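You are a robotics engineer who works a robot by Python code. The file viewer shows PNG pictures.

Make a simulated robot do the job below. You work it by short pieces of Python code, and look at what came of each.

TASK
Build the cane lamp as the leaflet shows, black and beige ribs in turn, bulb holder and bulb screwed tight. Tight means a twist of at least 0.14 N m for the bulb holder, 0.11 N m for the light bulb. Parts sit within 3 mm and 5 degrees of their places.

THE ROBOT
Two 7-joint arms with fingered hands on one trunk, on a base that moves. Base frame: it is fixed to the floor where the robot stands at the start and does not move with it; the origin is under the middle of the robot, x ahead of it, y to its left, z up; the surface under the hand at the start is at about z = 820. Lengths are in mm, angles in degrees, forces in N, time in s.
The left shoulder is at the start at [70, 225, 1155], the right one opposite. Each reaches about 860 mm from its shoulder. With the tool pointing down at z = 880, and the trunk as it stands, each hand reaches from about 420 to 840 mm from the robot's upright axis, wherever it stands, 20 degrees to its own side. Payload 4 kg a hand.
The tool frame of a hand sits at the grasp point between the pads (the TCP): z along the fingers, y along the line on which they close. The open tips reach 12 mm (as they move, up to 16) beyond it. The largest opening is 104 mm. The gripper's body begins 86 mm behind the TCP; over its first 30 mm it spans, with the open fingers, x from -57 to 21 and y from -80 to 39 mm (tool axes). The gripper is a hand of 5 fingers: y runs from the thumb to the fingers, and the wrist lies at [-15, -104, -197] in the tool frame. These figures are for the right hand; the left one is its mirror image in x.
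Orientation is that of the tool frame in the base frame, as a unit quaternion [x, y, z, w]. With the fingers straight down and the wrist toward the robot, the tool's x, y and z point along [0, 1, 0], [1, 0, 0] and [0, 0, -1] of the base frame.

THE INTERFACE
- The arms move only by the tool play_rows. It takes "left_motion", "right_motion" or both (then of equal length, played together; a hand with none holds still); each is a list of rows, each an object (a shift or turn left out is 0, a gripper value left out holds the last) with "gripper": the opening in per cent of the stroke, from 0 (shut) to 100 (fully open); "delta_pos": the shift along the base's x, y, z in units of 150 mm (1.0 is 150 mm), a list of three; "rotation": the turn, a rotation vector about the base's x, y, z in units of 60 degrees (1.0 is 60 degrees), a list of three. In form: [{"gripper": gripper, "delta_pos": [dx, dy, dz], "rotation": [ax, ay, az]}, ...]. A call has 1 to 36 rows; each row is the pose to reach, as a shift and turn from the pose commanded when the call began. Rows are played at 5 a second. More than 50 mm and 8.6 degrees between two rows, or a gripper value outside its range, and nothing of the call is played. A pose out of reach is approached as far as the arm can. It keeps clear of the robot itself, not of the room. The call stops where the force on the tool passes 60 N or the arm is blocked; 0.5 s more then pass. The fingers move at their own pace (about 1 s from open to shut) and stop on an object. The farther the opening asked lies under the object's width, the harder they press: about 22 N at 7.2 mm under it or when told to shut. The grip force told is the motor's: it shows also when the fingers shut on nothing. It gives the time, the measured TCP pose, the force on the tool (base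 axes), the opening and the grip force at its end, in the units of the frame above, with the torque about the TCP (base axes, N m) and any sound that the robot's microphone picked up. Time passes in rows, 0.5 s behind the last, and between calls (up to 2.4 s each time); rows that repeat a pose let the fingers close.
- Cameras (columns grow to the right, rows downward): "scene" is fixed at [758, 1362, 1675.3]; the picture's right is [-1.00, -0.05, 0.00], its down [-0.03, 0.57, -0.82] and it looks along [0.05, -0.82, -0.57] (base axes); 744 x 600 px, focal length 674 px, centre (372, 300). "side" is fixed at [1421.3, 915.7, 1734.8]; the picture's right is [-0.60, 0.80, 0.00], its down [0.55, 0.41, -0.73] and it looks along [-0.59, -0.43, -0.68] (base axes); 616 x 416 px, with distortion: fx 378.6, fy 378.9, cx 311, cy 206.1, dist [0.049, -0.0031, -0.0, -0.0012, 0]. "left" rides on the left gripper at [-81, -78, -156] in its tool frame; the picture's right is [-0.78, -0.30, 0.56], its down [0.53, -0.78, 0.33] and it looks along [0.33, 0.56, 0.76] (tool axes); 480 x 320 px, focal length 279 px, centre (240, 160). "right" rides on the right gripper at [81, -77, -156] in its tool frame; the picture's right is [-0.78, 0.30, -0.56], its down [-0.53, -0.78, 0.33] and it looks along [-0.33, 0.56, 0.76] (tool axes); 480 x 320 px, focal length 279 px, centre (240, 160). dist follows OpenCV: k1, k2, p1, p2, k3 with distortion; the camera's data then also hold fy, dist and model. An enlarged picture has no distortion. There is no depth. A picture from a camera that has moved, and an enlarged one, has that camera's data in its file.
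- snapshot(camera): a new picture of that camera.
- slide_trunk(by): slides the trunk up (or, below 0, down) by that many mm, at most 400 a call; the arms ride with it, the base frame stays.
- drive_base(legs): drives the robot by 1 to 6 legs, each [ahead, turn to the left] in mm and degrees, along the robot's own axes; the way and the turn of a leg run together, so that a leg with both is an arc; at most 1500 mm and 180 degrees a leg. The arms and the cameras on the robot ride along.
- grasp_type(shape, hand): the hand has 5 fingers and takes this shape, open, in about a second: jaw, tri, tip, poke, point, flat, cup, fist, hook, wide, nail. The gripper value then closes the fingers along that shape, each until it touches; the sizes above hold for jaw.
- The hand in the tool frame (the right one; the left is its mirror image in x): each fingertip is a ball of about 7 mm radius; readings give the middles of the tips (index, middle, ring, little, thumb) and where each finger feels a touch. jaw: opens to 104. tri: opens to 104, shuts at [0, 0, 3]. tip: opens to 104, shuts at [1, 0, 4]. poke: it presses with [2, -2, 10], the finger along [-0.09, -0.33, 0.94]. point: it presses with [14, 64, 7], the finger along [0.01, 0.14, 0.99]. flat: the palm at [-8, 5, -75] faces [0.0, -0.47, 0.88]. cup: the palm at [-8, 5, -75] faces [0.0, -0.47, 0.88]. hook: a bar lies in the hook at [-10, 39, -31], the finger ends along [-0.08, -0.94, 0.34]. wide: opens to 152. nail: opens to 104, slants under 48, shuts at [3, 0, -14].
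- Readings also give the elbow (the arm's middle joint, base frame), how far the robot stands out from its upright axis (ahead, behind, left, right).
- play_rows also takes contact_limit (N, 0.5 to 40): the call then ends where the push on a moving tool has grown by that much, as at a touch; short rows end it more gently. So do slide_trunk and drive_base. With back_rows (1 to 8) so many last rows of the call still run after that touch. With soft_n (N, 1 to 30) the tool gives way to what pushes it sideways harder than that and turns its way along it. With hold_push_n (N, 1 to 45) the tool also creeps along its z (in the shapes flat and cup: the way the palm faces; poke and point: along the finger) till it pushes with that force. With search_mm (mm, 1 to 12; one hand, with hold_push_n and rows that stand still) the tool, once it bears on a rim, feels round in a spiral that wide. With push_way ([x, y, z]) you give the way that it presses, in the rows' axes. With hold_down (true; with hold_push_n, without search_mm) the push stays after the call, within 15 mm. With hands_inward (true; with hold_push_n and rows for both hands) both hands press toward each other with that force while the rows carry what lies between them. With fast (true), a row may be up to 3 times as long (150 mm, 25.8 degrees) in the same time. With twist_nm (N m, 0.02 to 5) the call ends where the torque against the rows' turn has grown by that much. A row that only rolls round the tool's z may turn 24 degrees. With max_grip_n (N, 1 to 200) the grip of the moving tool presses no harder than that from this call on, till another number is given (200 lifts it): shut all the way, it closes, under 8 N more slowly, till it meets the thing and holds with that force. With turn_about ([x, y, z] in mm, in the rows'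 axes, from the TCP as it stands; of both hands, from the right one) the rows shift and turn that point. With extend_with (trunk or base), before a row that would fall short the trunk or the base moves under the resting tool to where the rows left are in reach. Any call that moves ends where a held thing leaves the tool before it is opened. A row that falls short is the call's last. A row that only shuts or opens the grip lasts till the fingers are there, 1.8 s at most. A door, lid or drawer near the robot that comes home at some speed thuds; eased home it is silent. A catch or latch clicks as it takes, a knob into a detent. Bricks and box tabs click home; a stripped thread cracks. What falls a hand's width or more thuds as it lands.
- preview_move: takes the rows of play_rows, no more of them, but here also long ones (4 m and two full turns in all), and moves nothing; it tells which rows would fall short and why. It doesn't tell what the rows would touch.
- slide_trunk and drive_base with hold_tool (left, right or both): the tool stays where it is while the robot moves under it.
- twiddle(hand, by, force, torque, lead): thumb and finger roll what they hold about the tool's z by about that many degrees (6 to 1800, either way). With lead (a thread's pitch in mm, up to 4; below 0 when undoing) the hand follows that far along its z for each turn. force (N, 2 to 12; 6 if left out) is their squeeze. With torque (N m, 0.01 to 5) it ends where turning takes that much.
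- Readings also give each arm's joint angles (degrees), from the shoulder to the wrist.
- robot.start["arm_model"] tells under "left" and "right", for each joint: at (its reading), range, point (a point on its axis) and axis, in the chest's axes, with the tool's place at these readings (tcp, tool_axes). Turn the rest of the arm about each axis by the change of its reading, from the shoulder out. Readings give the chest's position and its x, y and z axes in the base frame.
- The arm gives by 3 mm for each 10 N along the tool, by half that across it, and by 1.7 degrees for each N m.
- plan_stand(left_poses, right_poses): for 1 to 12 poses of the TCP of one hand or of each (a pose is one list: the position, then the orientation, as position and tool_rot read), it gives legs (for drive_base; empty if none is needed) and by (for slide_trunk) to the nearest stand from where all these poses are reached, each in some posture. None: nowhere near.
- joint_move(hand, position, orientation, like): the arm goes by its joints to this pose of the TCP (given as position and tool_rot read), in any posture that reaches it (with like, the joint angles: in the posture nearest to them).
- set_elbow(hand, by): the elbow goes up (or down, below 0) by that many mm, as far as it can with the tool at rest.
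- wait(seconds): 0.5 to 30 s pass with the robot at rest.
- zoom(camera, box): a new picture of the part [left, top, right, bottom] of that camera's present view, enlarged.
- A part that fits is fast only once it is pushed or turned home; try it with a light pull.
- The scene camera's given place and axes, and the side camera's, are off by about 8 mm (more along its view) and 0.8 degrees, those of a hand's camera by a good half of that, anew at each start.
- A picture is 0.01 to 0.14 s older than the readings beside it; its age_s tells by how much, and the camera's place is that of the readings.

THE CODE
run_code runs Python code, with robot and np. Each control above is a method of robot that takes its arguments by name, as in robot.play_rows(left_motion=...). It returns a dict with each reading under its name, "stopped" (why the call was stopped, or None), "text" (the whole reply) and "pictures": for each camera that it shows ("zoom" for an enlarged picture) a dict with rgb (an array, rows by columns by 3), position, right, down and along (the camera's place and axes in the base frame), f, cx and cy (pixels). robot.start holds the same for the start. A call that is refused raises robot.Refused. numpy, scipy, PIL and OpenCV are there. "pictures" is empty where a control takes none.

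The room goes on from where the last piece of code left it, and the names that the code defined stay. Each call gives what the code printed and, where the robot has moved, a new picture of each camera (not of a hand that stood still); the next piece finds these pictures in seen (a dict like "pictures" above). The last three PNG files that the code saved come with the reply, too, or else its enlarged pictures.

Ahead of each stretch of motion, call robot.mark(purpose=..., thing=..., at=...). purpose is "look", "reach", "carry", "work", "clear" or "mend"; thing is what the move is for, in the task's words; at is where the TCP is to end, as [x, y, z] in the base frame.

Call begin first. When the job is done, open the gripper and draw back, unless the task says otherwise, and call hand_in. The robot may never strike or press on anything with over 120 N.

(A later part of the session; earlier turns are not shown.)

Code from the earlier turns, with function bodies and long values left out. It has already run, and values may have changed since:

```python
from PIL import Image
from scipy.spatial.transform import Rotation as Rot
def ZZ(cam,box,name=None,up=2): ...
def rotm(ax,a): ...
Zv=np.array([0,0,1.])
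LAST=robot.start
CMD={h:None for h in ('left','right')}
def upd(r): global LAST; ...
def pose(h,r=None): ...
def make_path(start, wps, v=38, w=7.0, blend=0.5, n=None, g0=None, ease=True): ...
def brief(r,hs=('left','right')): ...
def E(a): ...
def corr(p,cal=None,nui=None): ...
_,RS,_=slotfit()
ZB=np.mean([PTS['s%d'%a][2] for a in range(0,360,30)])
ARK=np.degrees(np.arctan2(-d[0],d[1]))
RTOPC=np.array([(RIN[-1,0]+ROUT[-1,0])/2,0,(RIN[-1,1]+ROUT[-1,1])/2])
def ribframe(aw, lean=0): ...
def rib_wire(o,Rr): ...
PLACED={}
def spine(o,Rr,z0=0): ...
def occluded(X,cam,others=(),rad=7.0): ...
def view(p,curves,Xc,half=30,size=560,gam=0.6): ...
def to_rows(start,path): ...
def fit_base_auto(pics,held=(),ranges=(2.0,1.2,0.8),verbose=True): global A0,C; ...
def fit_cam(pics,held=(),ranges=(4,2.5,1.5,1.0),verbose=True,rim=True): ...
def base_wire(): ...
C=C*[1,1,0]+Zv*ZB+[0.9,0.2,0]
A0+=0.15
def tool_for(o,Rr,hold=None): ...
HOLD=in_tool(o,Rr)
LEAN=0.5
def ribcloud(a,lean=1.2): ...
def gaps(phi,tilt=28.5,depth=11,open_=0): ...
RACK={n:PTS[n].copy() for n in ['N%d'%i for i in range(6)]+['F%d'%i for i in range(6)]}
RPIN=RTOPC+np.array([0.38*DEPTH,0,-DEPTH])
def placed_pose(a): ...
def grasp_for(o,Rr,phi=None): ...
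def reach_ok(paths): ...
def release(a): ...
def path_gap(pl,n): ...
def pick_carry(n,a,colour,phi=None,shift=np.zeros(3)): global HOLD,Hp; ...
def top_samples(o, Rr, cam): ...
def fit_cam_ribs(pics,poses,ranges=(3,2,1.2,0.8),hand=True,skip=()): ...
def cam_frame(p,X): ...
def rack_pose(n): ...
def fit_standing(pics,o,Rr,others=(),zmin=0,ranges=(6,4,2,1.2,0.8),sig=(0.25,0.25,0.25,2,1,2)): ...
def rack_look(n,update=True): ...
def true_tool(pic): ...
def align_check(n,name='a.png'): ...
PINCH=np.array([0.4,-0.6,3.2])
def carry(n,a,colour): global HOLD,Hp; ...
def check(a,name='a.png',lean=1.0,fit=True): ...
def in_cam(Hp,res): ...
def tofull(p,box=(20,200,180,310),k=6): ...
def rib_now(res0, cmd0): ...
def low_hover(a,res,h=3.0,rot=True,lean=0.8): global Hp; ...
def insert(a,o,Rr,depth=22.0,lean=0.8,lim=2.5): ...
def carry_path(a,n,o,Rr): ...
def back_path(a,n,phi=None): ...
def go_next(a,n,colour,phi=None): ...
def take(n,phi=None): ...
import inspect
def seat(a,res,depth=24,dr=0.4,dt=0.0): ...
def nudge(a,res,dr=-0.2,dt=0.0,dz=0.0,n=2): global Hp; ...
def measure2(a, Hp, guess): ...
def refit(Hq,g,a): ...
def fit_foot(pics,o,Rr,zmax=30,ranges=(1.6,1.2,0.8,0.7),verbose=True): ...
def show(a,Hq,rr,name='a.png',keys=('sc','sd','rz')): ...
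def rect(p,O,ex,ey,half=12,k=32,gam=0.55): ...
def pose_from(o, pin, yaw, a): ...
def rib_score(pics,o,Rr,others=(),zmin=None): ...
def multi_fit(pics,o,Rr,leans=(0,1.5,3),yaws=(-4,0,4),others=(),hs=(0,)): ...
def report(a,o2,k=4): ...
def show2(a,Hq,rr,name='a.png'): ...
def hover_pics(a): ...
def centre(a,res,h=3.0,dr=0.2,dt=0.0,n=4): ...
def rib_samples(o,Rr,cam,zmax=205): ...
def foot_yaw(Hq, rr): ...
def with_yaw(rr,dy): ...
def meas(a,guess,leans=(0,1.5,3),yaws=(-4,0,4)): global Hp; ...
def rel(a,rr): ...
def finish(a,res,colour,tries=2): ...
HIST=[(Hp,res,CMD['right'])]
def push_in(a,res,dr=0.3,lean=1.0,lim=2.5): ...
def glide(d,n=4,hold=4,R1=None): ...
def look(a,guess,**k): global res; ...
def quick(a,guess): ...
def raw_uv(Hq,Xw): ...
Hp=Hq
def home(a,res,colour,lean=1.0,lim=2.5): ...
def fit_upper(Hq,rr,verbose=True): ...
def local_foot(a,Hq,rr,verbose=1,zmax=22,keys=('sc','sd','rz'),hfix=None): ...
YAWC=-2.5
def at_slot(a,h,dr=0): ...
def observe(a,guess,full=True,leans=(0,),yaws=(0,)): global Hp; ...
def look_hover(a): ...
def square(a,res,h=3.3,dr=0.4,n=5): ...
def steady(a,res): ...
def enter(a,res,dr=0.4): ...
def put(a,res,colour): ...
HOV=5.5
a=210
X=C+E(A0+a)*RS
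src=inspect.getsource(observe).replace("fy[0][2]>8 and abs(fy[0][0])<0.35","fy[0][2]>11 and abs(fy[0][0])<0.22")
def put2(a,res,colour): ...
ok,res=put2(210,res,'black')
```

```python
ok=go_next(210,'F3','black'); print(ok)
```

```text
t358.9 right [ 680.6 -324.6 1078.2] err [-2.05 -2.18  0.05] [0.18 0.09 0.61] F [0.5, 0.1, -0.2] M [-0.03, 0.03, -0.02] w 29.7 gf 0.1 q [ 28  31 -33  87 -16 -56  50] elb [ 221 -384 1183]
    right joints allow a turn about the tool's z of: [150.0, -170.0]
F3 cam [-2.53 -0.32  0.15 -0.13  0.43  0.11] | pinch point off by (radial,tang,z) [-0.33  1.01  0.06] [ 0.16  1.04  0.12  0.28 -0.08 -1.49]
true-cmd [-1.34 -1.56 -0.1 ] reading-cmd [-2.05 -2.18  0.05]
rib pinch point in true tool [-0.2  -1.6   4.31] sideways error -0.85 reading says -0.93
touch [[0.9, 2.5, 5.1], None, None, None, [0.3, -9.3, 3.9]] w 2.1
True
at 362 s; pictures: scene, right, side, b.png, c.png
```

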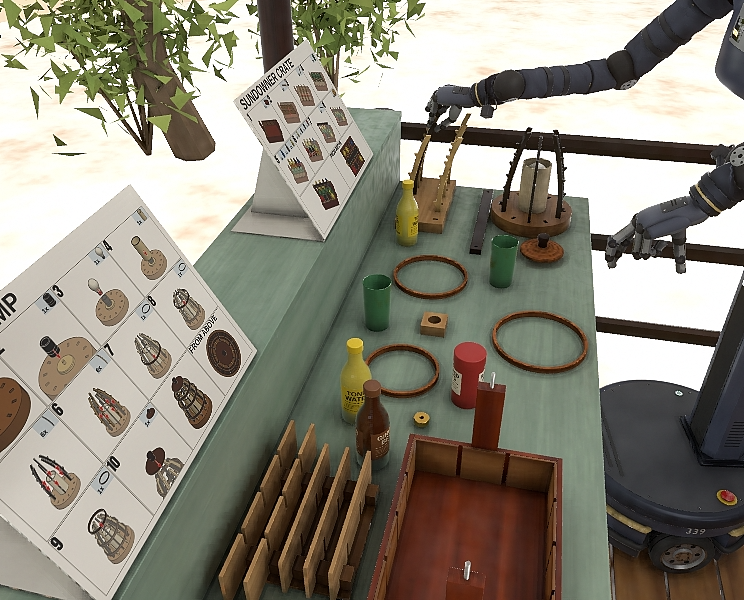

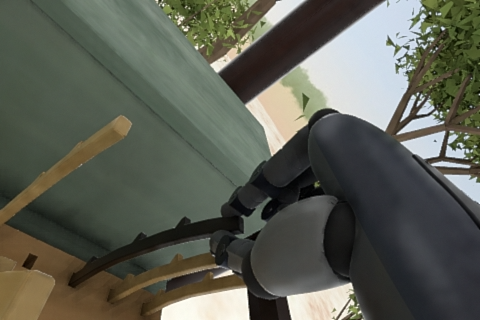

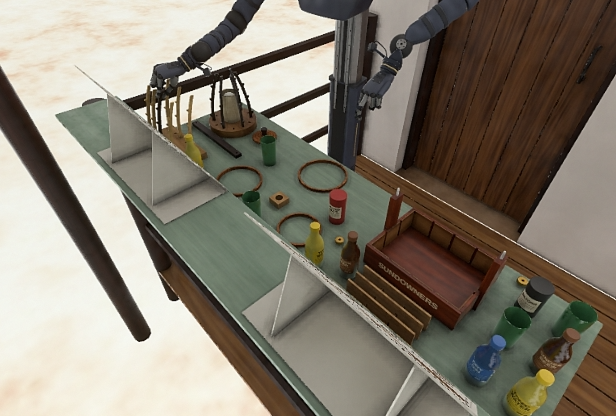

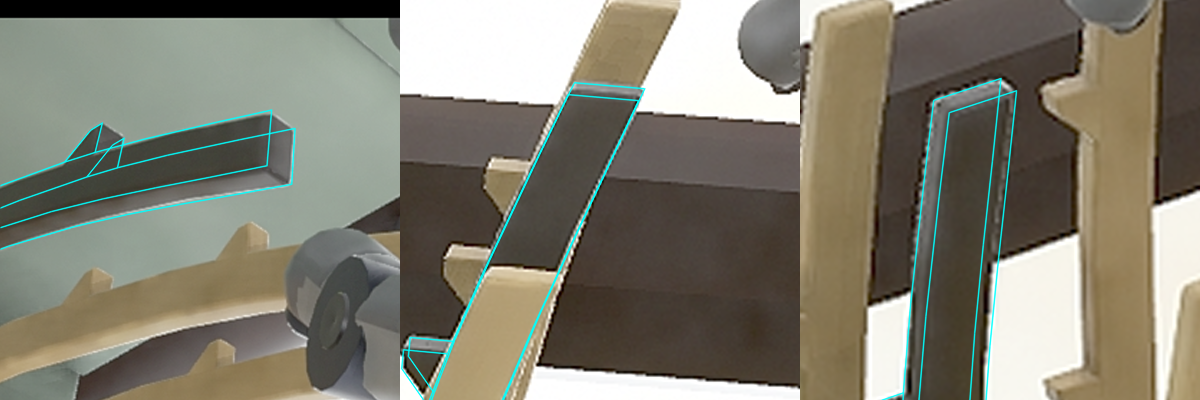

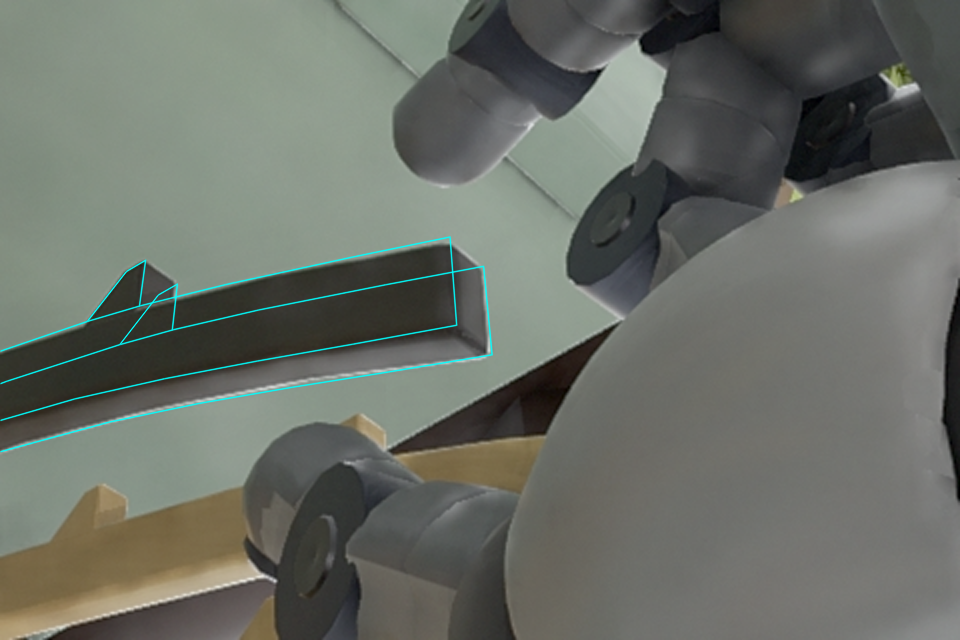

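```python
SAG=0
def about_pin(rr,dl):
    pin=rr[0]+rr[1]@RPIN; R2=rr[1]@rotm([0,1,0],np.radians(dl)); return pin-R2@RPIN,R2
def at_slot(a,h,dr=0): return tool_for(*about_pin(with_yaw((C+E(A0+a)*(RS+dr)+Zv*h,ribframe(A0+a,LEAN)),YAWC),-SAG))
def look_hover(a):
    upd(robot.wait(seconds=0.5))
    p,R=pose('right'); return observe(a,about_pin((p+R@HOLD[0],R@HOLD[1]),SAG),leans=(0,1.3,2.6,-1.3,-2.6),yaws=(-1,3))
def set_sag():
    global SAG
    t=LAST['right_touch']; yc=(t[0][1]+t[4][1])/2; SAG=float(np.clip(0.75*(0.2-yc),-1,3)); print('yc',yc,'sag',SAG)
set_sag()
res=carry('F3',-90,'black')
```

```text
yc -3.4000000000000004 sag 2.7
rows 27 gaps (np.float64(2.289924697342965), np.float64(38.3640292145581))
at 362 s; pictures: none, as the robot has not moved
```

```python
ex,ey=E(ARK),E(ARK+90)
for n in RACK: o,Rr=rack_pose(n); print(n,(o-C)@ex,(o-C)@ey,o[2])
def carry_path(a,n,o,Rr):
    ex,ey=E(ARK),E(ARK+90)
    w=[tool_for(o+Zv*34,Rr)]
    rel=o-C; lat=rel@ey; d0=rel@ex
    if n[0]=='F' and 'N'+n[1] in RACK:
        lat+=SIDE
        w.append(tool_for(o*[1,1,0]-ex*6+Zv*(ZB+30),Rr)); w.append(tool_for(C*[1,1,0]+ex*(d0-32)+ey*lat+Zv*(ZB+32),Rr))
    else: w.append(tool_for(o*[1,1,0]-ex*12+Zv*(ZB+30),Rr))
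    out=C*[1,1,0]+ex*185+ey*lat+Zv*(ZB+32)
    w.append(tool_for(out,Rr))
    pol=np.degrees(np.arctan2(lat,185))+ARK-A0
    sg=np.sign(a-pol); angs=[]
    b=pol+sg*28
    while sg*(a-b)>14: angs.append(b); b+=sg*30
    for i,b in enumerate(angs):
        yw=b if (i>0 or abs(b)<20) else b*0.75
        w.append(tool_for(C+E(A0+b)*(RS+(52 if i==0 else 38))+Zv*32,ribframe(A0+yw,LEAN)))
    w+=[at_slot(a,27,24),at_slot(a,HOV)]
    lift=[(CMD['right'][0]+(w[0][0]-CMD['right'][0])*u,w[0][1],None) for u in (0.08,0.27,0.5,0.75)]
    rest=make_path((lift[-1][0],lift[-1][1]),w[1:],v=24,w=7.6,blend=0.48)
    return lift+rest
o,Rr=rack_pose('F3'); pg,Rg=CMD['right']; o=pg+Rg@PINCH-Rr@RPIN
for SIDE in (-45,-35,-25,25,35,45):
    pl=carry_path(-90,'F3',o,Rr); print(SIDE,len(pl),path_gap(pl,'F3'))
```

```text
N1 239.16733489971824 61.1229681284408 826.7925238293886
N3 239.5505522191021 -26.971460829467347 826.8721362059379
N5 239.50905116952373 -114.3234815303778 826.9035256234139
F1 319.3374852744239 61.36515767958278 826.8623997303415
F3 319.25147240181843 -25.469005483342794 826.7583627144476
F4 319.3215348595854 -70.07352297095687 826.8265829907072
F5 319.3268462135606 -113.9746798896949 826.843605474443
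-45 28 (np.float64(13.553690971518288), np.float64(38.3640292145581))
-35 28 (np.float64(18.52183479711379), np.float64(38.3640292145581))
-25 27 (np.float64(22.59360328689941), np.float64(38.3640292145581))
25 28 (np.float64(26.970705325747996), np.float64(38.3640292145581))
35 29 (np.float64(37.05724871212063), np.float64(38.3640292145581))
45 28 (np.float64(40.47015913933961), np.float64(38.3640292145581))
at 362 s; pictures: none, as the robot has not moved
```

```python
SIDE=38
res=carry('F3',-90,'black')
```

```text
rows 29 gaps (np.float64(40.066971674590896), np.float64(38.3640292145581))
PREVIEW 29 right hand would fall short: row 25, 26, 27, 28, 29 (row 25: the arm would meet the robot's body; short by 4.0 mm and 3.0 degrees; another posture of the arm reaches the last pose; with extend_with the robot looks for a place from which the rows are in reach)
at 362 s; pictures: scene, side
```

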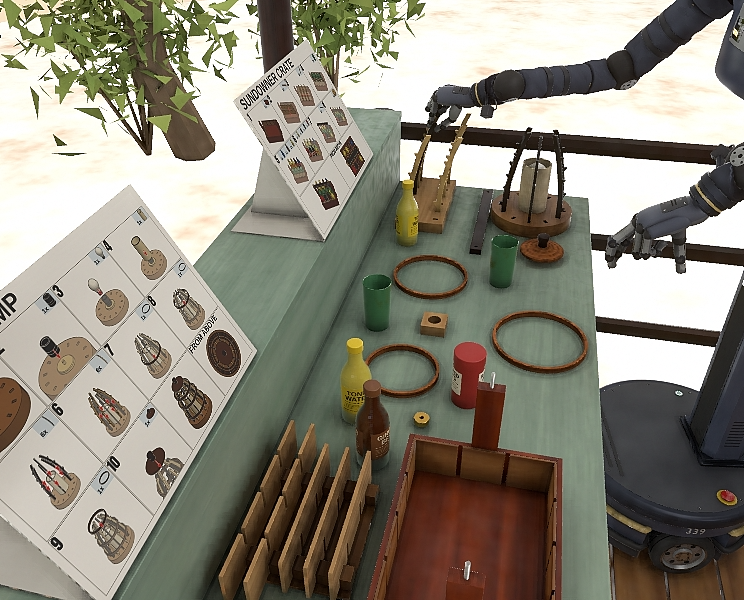

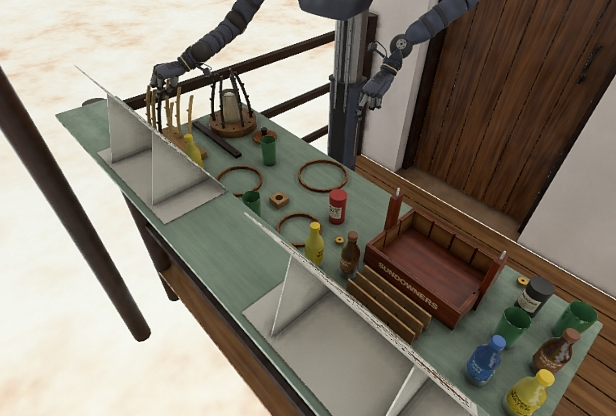

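```python
def pv(pl,extra=None):
    if extra is not None: pl=pl+[(pl[-1][0]+extra,pl[-1][1],None)]
    pl2=pl if len(pl)<=36 else [pl[int(round(i))] for i in np.linspace(0,len(pl)-1,36)]
    return robot.preview_move(right_motion=to_rows(CMD['right'],pl2))['text'].split('\n')[0]
sv=(SAG,YAWC)
for a,s,y in ((270,2.7,-2.5),(240,0,-2.5),(-90,0,0),(-90,2.7,0),(-60,0,-2.5)):
    SAG,YAWC=s,y; pl=carry_path(a,'F3',o,Rr); print(a,s,y,len(pl),pv(pl,-Zv*26))
SAG,YAWC=sv
print(robot.start['arm_model']['right'])
```

```text
270 2.7 -2.5 50 every row is in reach
240 0 -2.5 47 every row is in reach
-90 0 0 28 right hand would fall short: row 25, 26, 27, 28, 29 (row 25: the arm would meet the robot's body; short by 10.0 mm and 8.0 degrees; another posture of the arm reaches the last pose; with extend_with the robot looks for a place from which the rows are in reach)
-90 2.7 0 28 right hand would fall short: row 25, 26, 27, 28, 29 (row 25: the arm would meet the robot's body; short by 10.0 mm and 8.0 degrees; another posture of the arm reaches the last pose; with extend_with the robot looks for a place from which the rows are in reach)
-60 0 -2.5 25 every row is in reach
{'at': [-4.91, 115.36, 15.68, 115.06, 96.44, -56.43, 35.8], 'range': [[-66.0, 170.0], [-23.0, 147.0], [-147.0, 147.0], [2.0, 144.0], [-164.0, 164.0], [-115.0, 115.0], [-172.0, 172.0]], 'point': [[69.8, -154.8, 0.1], [69.8, -224.8, 0.1], [73.4, -314.3, 42.4], [101.5, -520.7, 144.2], [197.0, -487.7, 149.8], [380.9, -385.0, 142.5], [414.0, -384.9, 98.6]], 'axis': [[0.0, -1.0, 0.0001], [-0.9963, 0.0, 0.0854], [0.0366, -0.9036, 0.4268], [-0.195, 0.4125, 0.8899], [0.8724, 0.4876, -0.0349], [0.4673, -0.8109, 0.3522], [0.602, 0.0001, -0.7985]], 'slides': [False, False, False, False, False, False, False], 'tcp': [485.4, -369.9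, -54.8], 'tool_axes': [[-0.0002, 1.0, -0.0001], [1.0, 0.0002, 0.0002], [0.0002, -0.0001, -1.0]]}
at 362 s; pictures: scene, side
```

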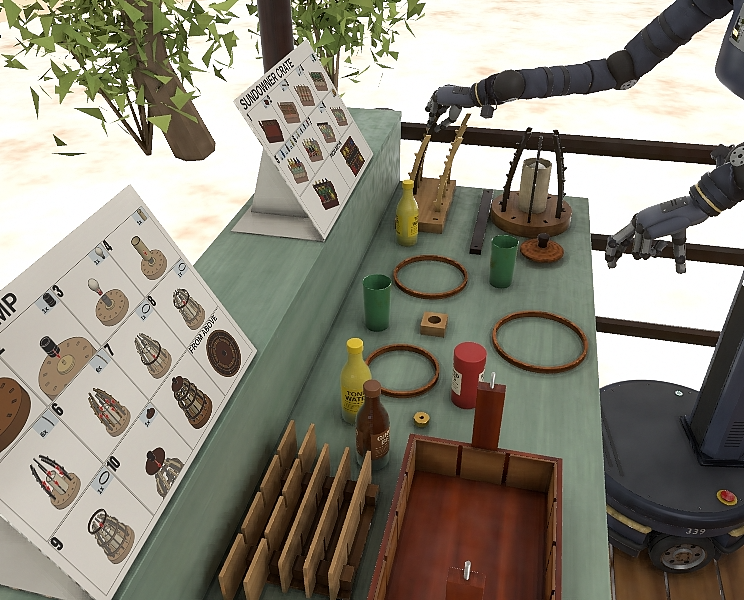

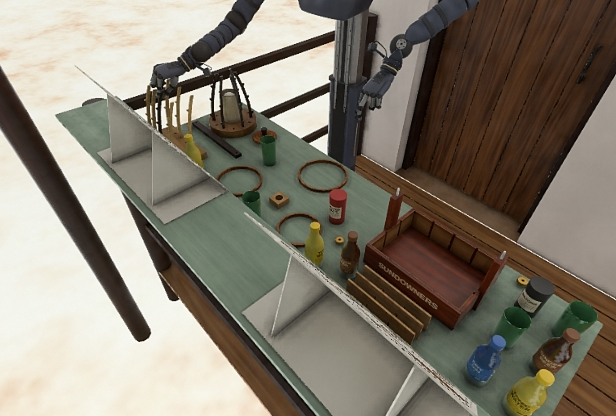

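```python
res=carry('F3',270,'black')
```

```text
rows 50 gaps (np.float64(36.4106586572434), np.float64(38.36402921455816))
t373.4 right [ 420.4 -290.1 1078.6] err [-0.14 -1.59 -0.68] [ 0.08 -0.2   0.32] F [-0.5, -0.1, -0.2] M [0.0, 0.0, 0.01] w 7.0 gf 5.7 q [  90   17 -135   85  -84  113  -12] elb [ 390 -306 1413]
    right_touch: [[1.6, 5.5, 4.2], -, -, -, [1.2, -7.0, 3.0]]
    right joints allow a turn about the tool's z of: [190.0, -150.0]
base [ 428.66 -250.03  853.32] -12.498193757320339 moved [ 0.   -0.01  0.  ] res 0.13 [83, 89]
cam [-0.    0.15 -0.27 -0.02 -0.02 -0.02] res 0.11 [21, 10]
220 [-2.06  2.18  4.92] [ 0.65  0.17 -1.38]
upper [(55, 3.59), (55, 3.93), (55, 3.97)]
LOCAL 51 [-1.6   1.91  3.98] ['right n26 0.00'] | others [1.92, 1.92, 1.91]
foot edges (shift,yaw,weight): [(0.01, 0.9, 25.0), (0.01, 1.6, 16.4)]
rot [ 0.51  0.17 -0.61]
at 374 s; pictures: scene, right, side, a.png
```

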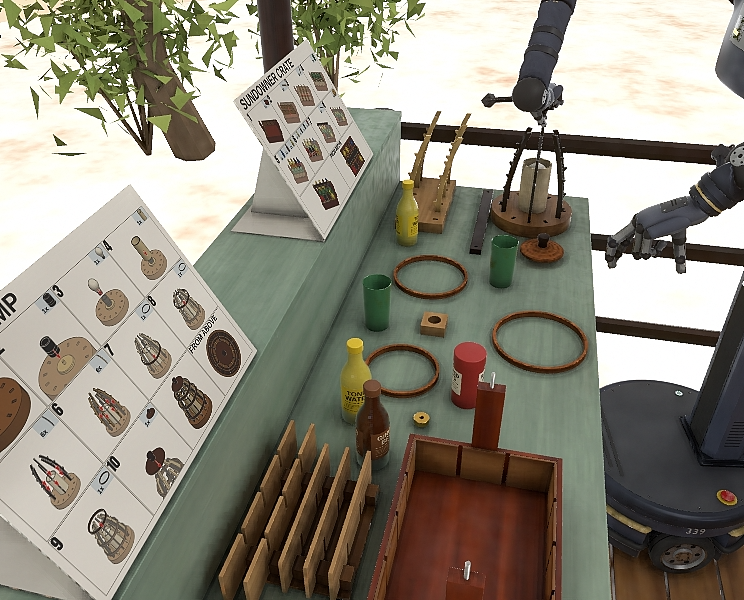

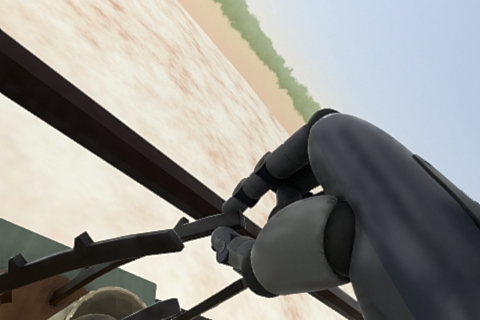

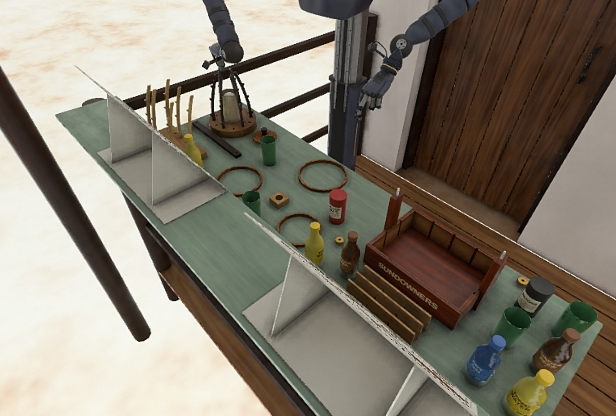

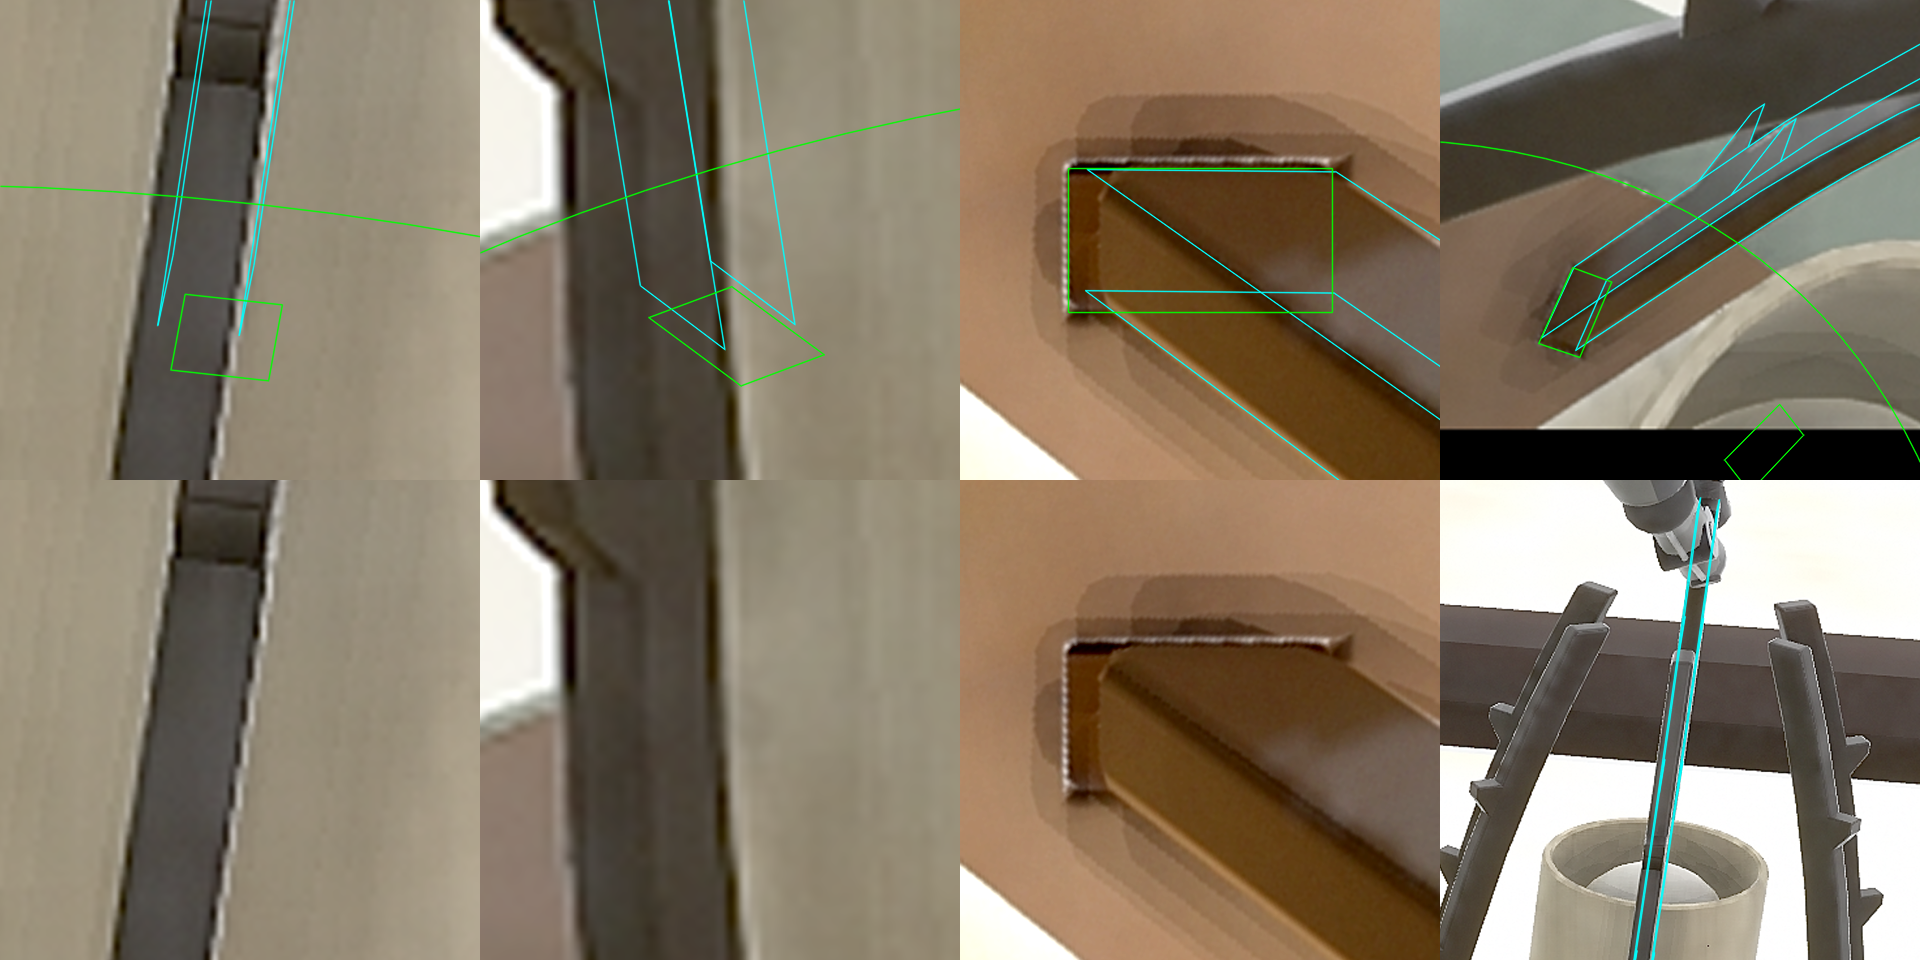

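```python
a=270; X=C+E(A0+a)*RS
cv=[(w,(0,255,255)) for w in rib_wire(*res)]
top=res[0]+res[1]@RTOPC
z=ZZ('right',[140,180,290,280]); z3=ZZ('side',[178,40,282,110])
Image.fromarray(np.hstack([view(z,cv,top-Zv*25,40,640),view(z3,cv,top-Zv*40,55,640),view(Hp['sc2'],cv,top-Zv*30,45,640)])).save('a.png')
for b in (0,60,120,180,240,300):
    o_,R_=C+E(A0+b)*RS+Zv*3,ribframe(A0+b,0.5); cam=C+ribframe(A0+b)@np.array([RS-178,102,292.])
    PLACED[270]='black'
    P,T=rib_samples(o_,R_,cam,31); k=P[:,2]<22; print(b,'hand',(~occluded(o_+P[k]@R_.T,cam)).sum(),k.sum(),end=' ')
    for nm in ('sc','sd'):
        cp=corr(Hp[nm])['position']; P,T=rib_samples(o_,R_,cp); v=~occluded(o_+P@R_.T,cp); print(nm,v[P[:,2]<22].sum(),v[P[:,2]>30].sum(),end=' ')
    print(); del PLACED[270]
```

```text
0 hand 19 47 sc 24 78 sd 47 85 
60 hand 19 47 sc 47 85 sd 33 86 
120 hand 19 47 sc 47 85 sd 47 85 
180 hand 19 47 sc 26 81 sd 32 39 
240 hand 19 47 sc 31 42 sd 0 50 
300 hand 19 47 sc 27 48 sd 34 47
at 374 s; pictures: a.png
```

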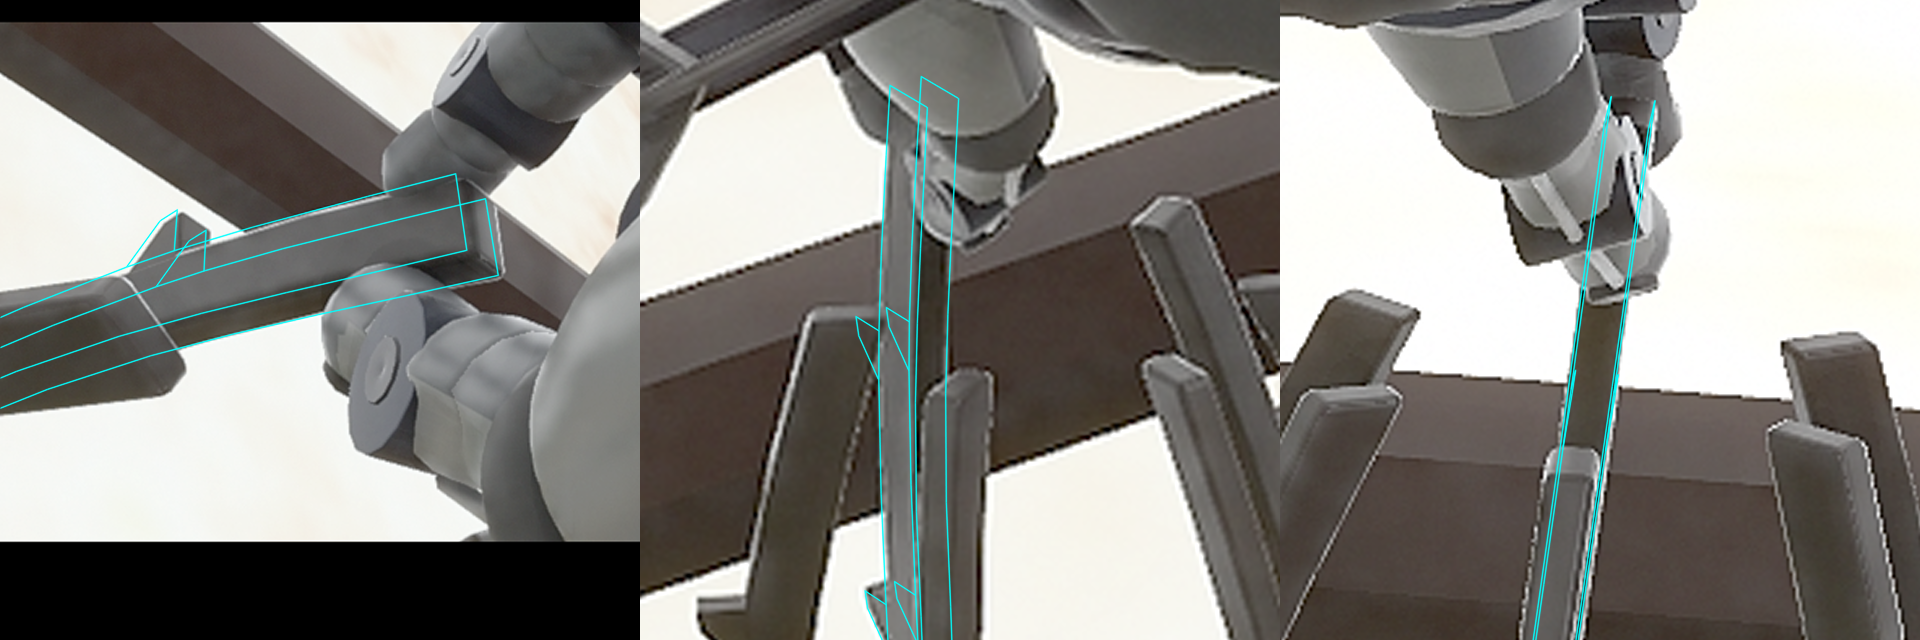

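```python
def observe(a,guess,full=True,leans=(0,),yaws=(0,)):
    global Hp
    Hp=hover_pics(a); rr=guess
    if full: fit_base_auto([Hp['sc'],Hp['sd']],[spine(*rr)])
    fit_cam([Hp['rw'],Hp['rz']],[spine(*rr,6)],verbose=full)
    if full:
        o2=multi_fit([Hp[k] for k in ('sc','sd','rw','rz','sc2','sd2')],*rr,leans,yaws); report(a,o2,1); rr=o2[0][1]
    up=fit_upper(Hp,rr); hu=up[0][1][0][2]+0.4; print('upper',[(int(s),round(q[0][2]-ZB,2).item()) for s,q in up],'expected %.2f'%(guess[0][2]-ZB))
    if up[0][0]<90: hu=guess[0][2] if len(leans)==1 else rr[0][2]
    rr=local_foot(a,Hp,rr,hfix=hu)
    if full:
        fy=foot_yaw(Hp,rr)
        if fy and fy[0][2]>11 and abs(fy[0][0])<0.22 and abs(fy[0][1])<4.5: rr=with_yaw(rr,fy[0][1]*0.85)
        print('rot',np.degrees(Rot.from_matrix(ribframe(A0+a).T@rr[1]).as_rotvec()))
    show2(a,Hp,rr); HIST.append((Hp,rr,CMD['right'])); del HIST[:-6]
    return rr
res=local_foot(270,Hp,res,hfix=ZB+4.75)
res=square(270,res)
```

```text
LOCAL 49 [-1.94  2.18  4.74] ['right n26 0.02'] | others [2.17, 2.17, 2.17]
base [ 428.66 -250.03  853.32] -12.499939887513213 moved [-0.  0. -0.] res 0.13 [83, 89]
cam [ 0.17 -0.32 -0.15  0.11  0.02 -0.  ] res 0.11 [15, 10]
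202 [-2.11 -0.07  2.04] [ 1.13  1.11 -3.76]
upper [(60, 2.87), (60, 2.77), (58, 2.57)] expected 3.30
LOCAL 39 [-2.84  0.45  3.29] ['right n23 0.00'] | others [0.46, 0.44, 0.44]
foot edges (shift,yaw,weight): [(0.23, -3.0, 14.6), (0.02, 4.4, 25.0)]
rot [ 1.13  1.11 -3.76]
at 376 s; pictures: scene, right, side, a.png
```

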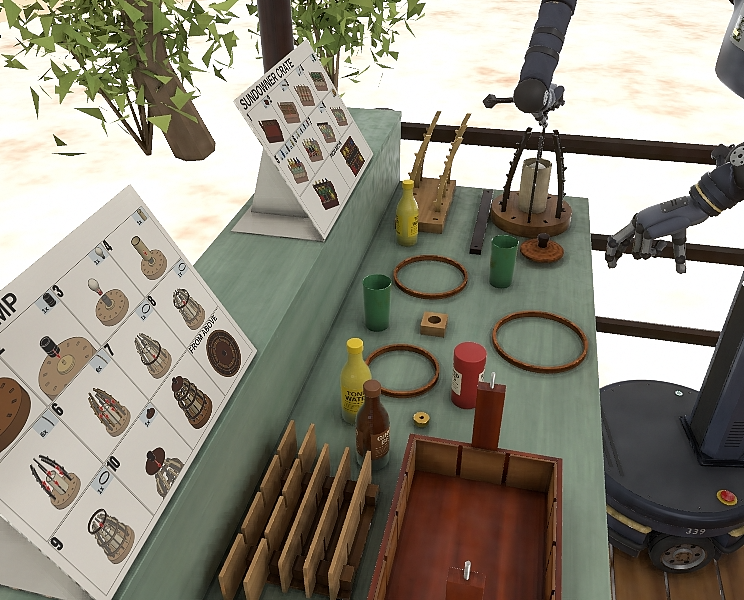

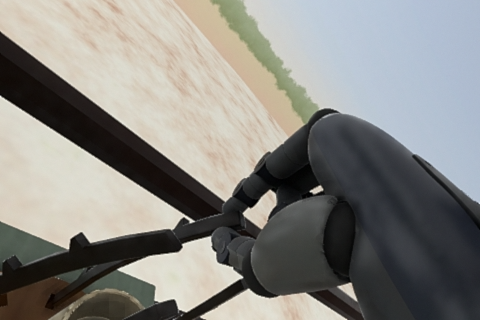

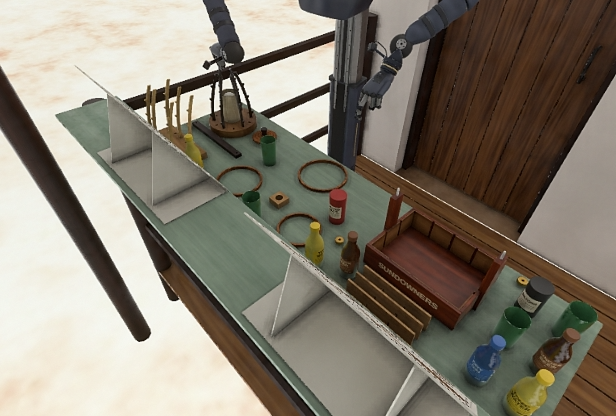

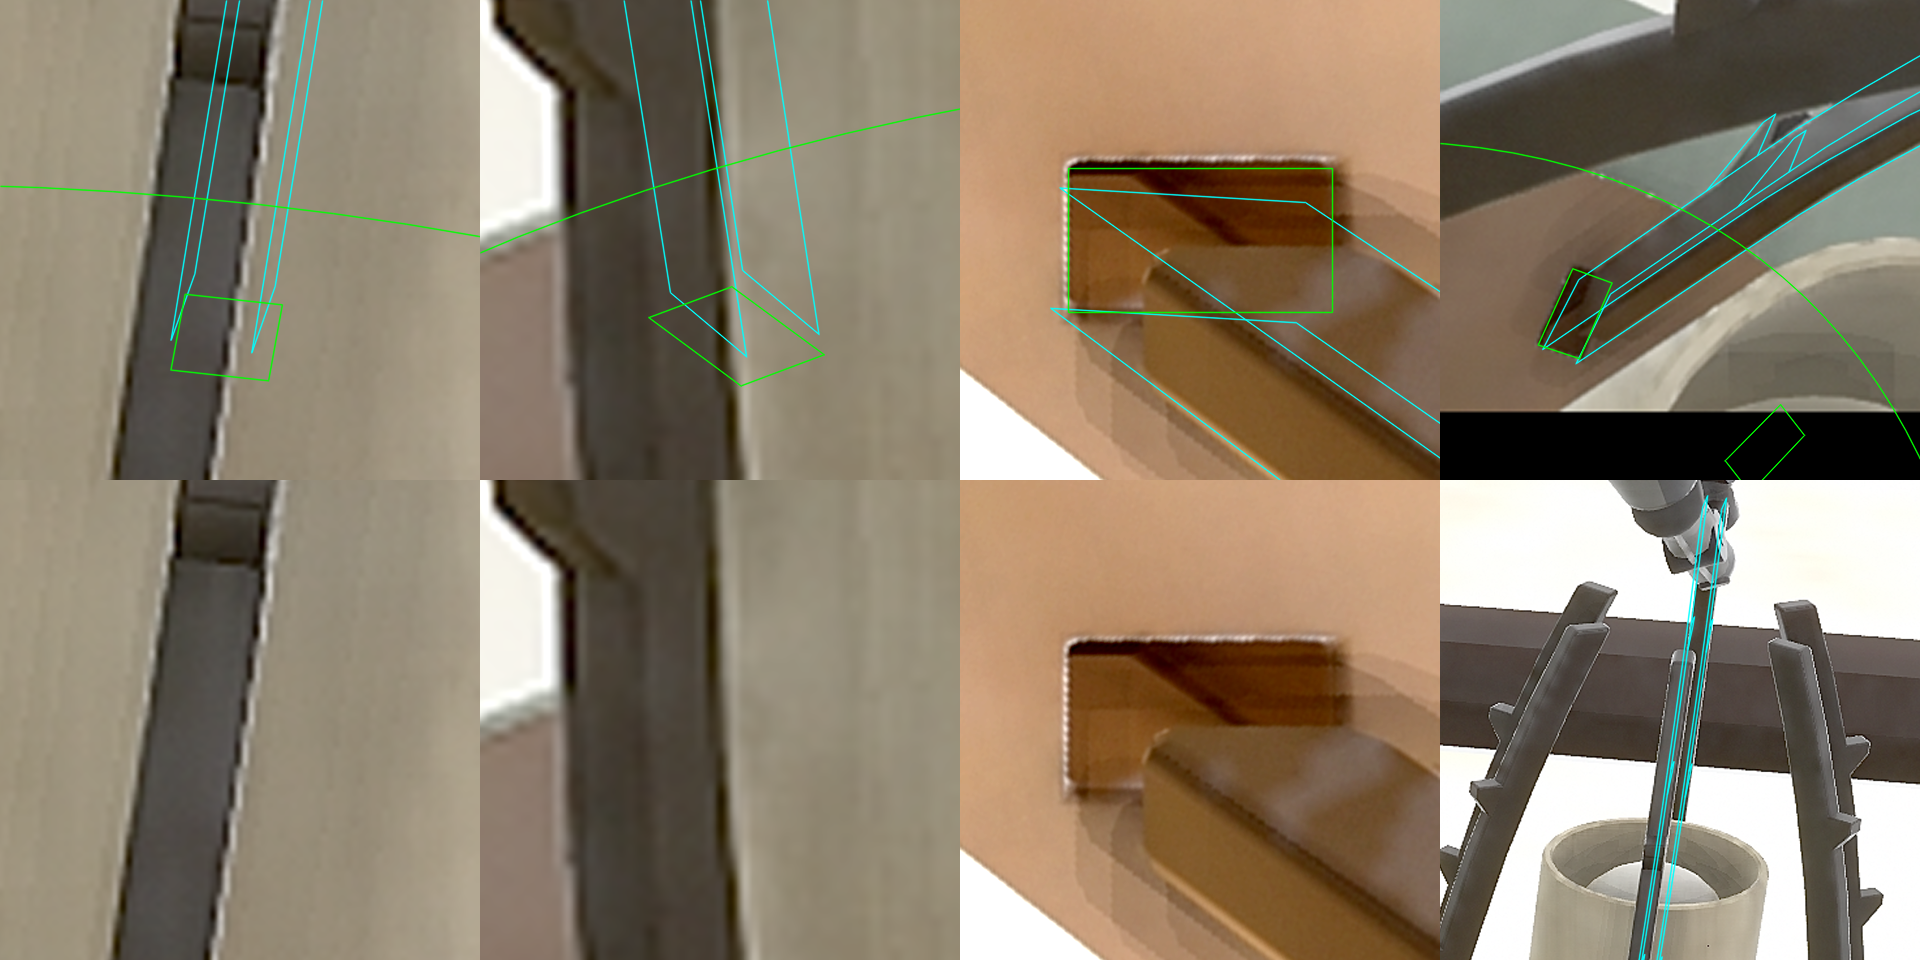

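```python
src=inspect.getsource(local_foot).replace("([0,0,0],[.6,-.5,0],[-.6,.5,0],[.5,.5,0],[-.5,-.5,0],[1.3,-.9,0],[-1.3,.9,0])","[[0,0,0],[.5,.5,0],[-.5,-.5,0]]+[[0.82*u,-0.57*u,0] for u in (-6,-4.8,-3.6,-2.4,-1.2,1.2,2.4,3.6,4.8,6)]")
exec(src)
prev=HIST[-2]; g0=rib_now(prev[1],prev[2]); g0=(X+Zv*3.3+ribframe(A0+a)@np.array([0.8,-2.55,0]),g0[1])
r1=local_foot(270,Hp,g0,hfix=ZB+3.3); print(brief(LAST,['right']))
T1=true_tool(prev[0]['rw']); T2=true_tool(Hp['rw']); F=ribframe(A0+a)
print('tool shift',F.T@(T2[0]-T1[0]),'rot',np.degrees(F.T@Rot.from_matrix(T2[1]@T1[1].T).as_rotvec()),'asked',F.T@(CMD['right'][0]-prev[2][0]))
upd(robot.wait(seconds=0.5)); r2=observe(270,r1,full=False)
```

```text
LOCAL 48 [ 1.2  -2.45  3.29] ['right n26 -0.00'] | others [-2.45, -2.44, -2.44]
t375.9 right [ 417.7 -290.4 1078.2] err [-0.35 -0.71  0.48] [-0.01 -0.26  0.13] F [0.6, 0.7, 0.8] M [0.0, 0.01, -0.02] w 6.9 gf 6.1 q [  89   17 -135   86  -84  113  -11] elb [ 389 -307 1411]
    left_mean force: [-0.08, 0.19, -0.17]
    right_mean force: [0.07, -0.05, -0.67]
    right_touch: [[1.3, 4.7, 4.6], -, -, -, [0.0, -6.0, 2.8]]
None
tool shift [ 2.23 -2.45 -2.07] rot [ 0.02 -0.54  0.08] asked [ 1.69 -2.17 -1.56]
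upper [(60, 2.79), (59, 3.11), (54, 4.05)] expected 3.29
LOCAL 47 [ 1.18 -2.88  3.28] ['right n26 -0.01'] | others [-2.88, -2.87, -2.88]
at 376 s; pictures: scene, side, a.png
```

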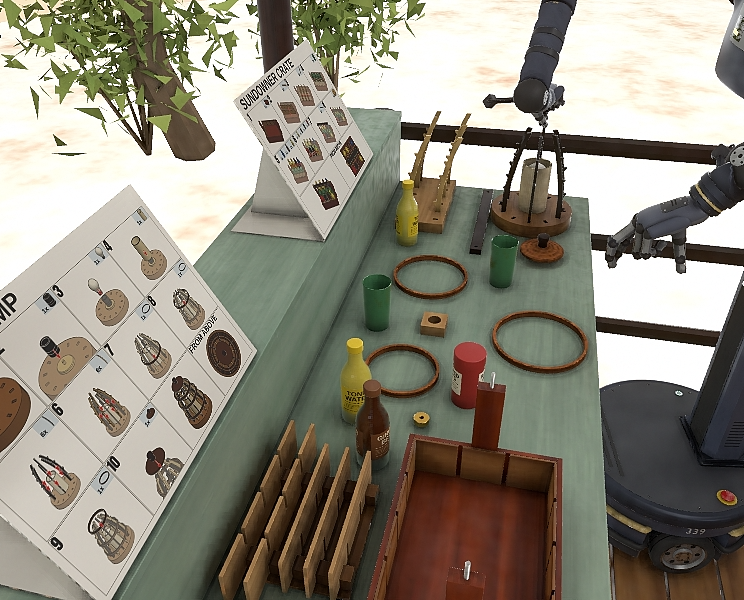

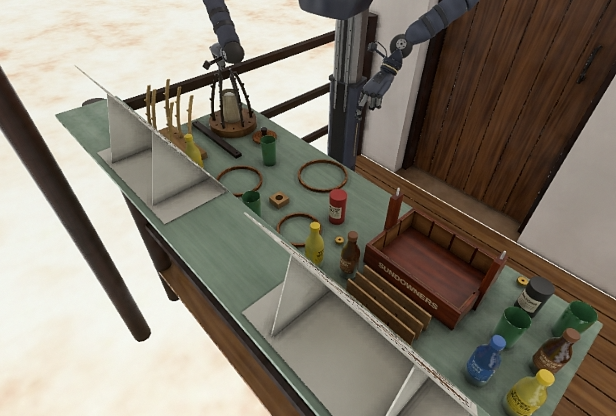

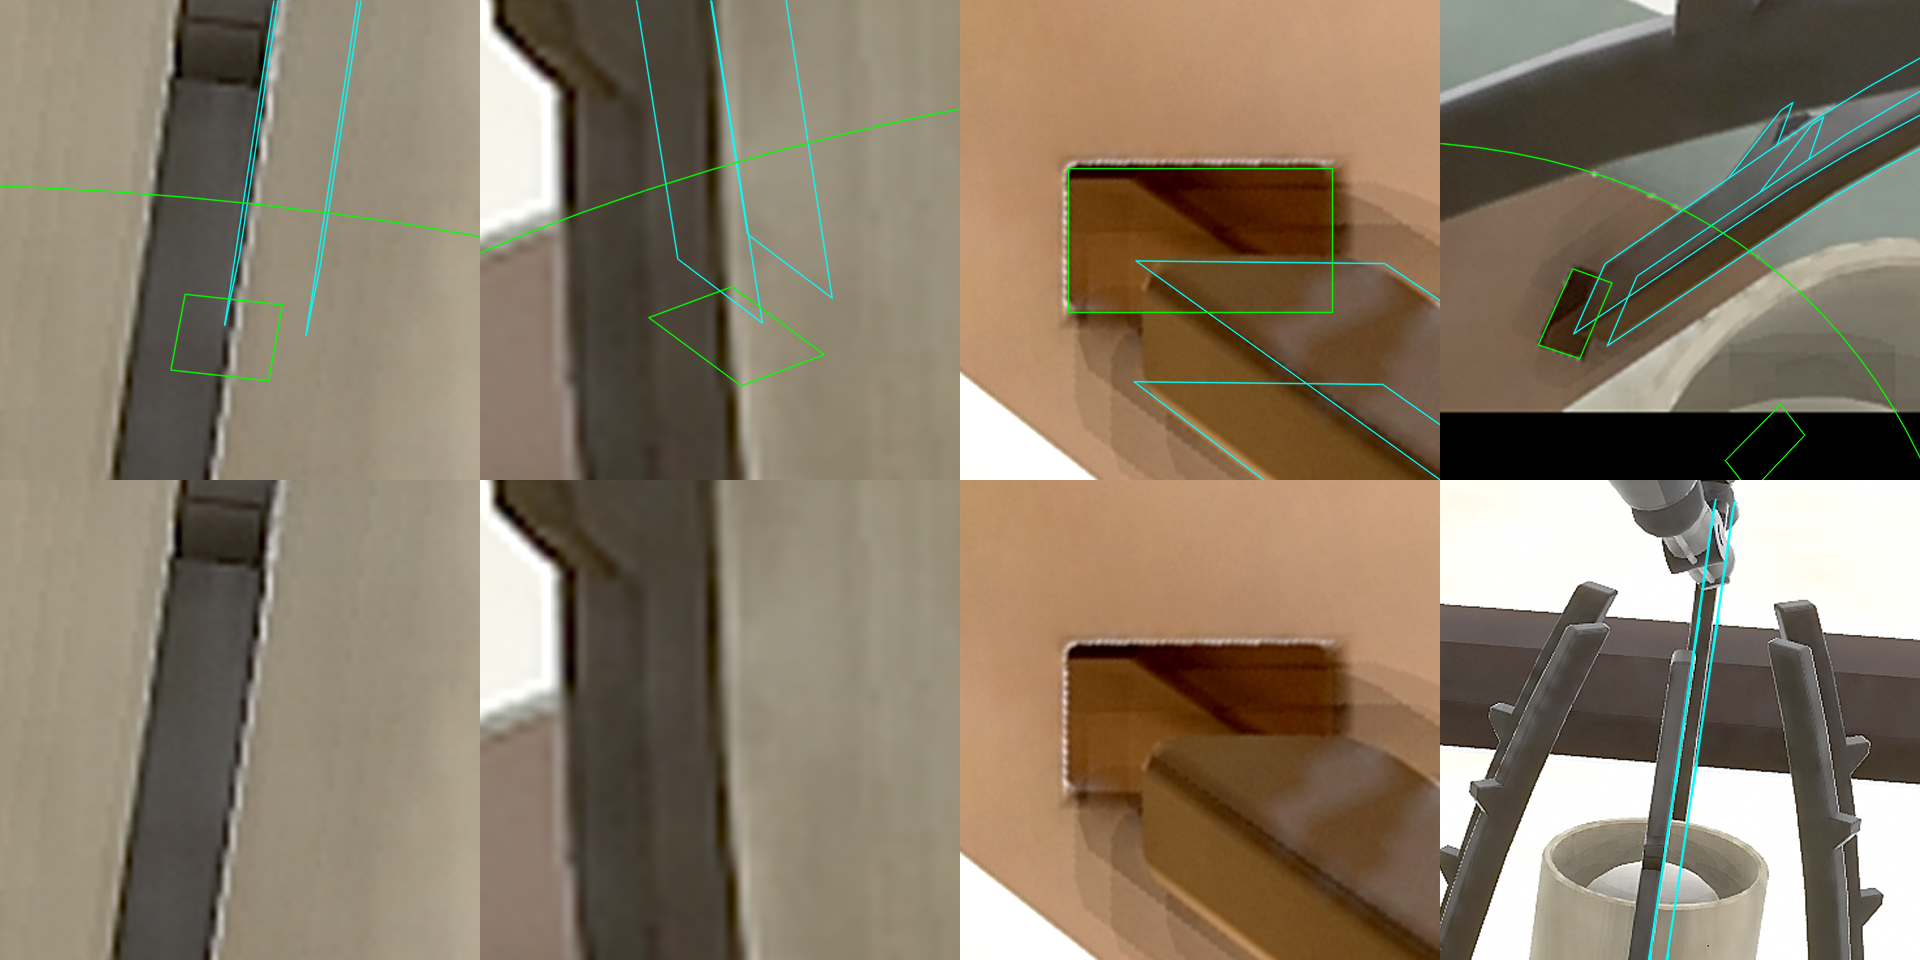

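```python
def recentre(a,res,h=3.3,dr=0.4):
    cmd0=CMD['right']; e=rel(a,res); glide(ribframe(A0+a)@np.array([dr-e[0],-e[1],h-e[2]]),n=5,hold=4)
    return observe(a,rib_now(res,cmd0),full=False)
res=((r1[0]+r2[0])/2,r1[1]@rotm([1,0,0],np.radians(-0.65)))
res=recentre(270,res)
```

```text
upper [(50, 2.16), (50, 2.33), (49, 2.5)] expected 3.30
LOCAL 48 [ 0.09 -0.21  3.29] ['right n26 0.00'] | others [-0.21, -0.21, -0.21]
at 379 s; pictures: scene, side, a.png
```

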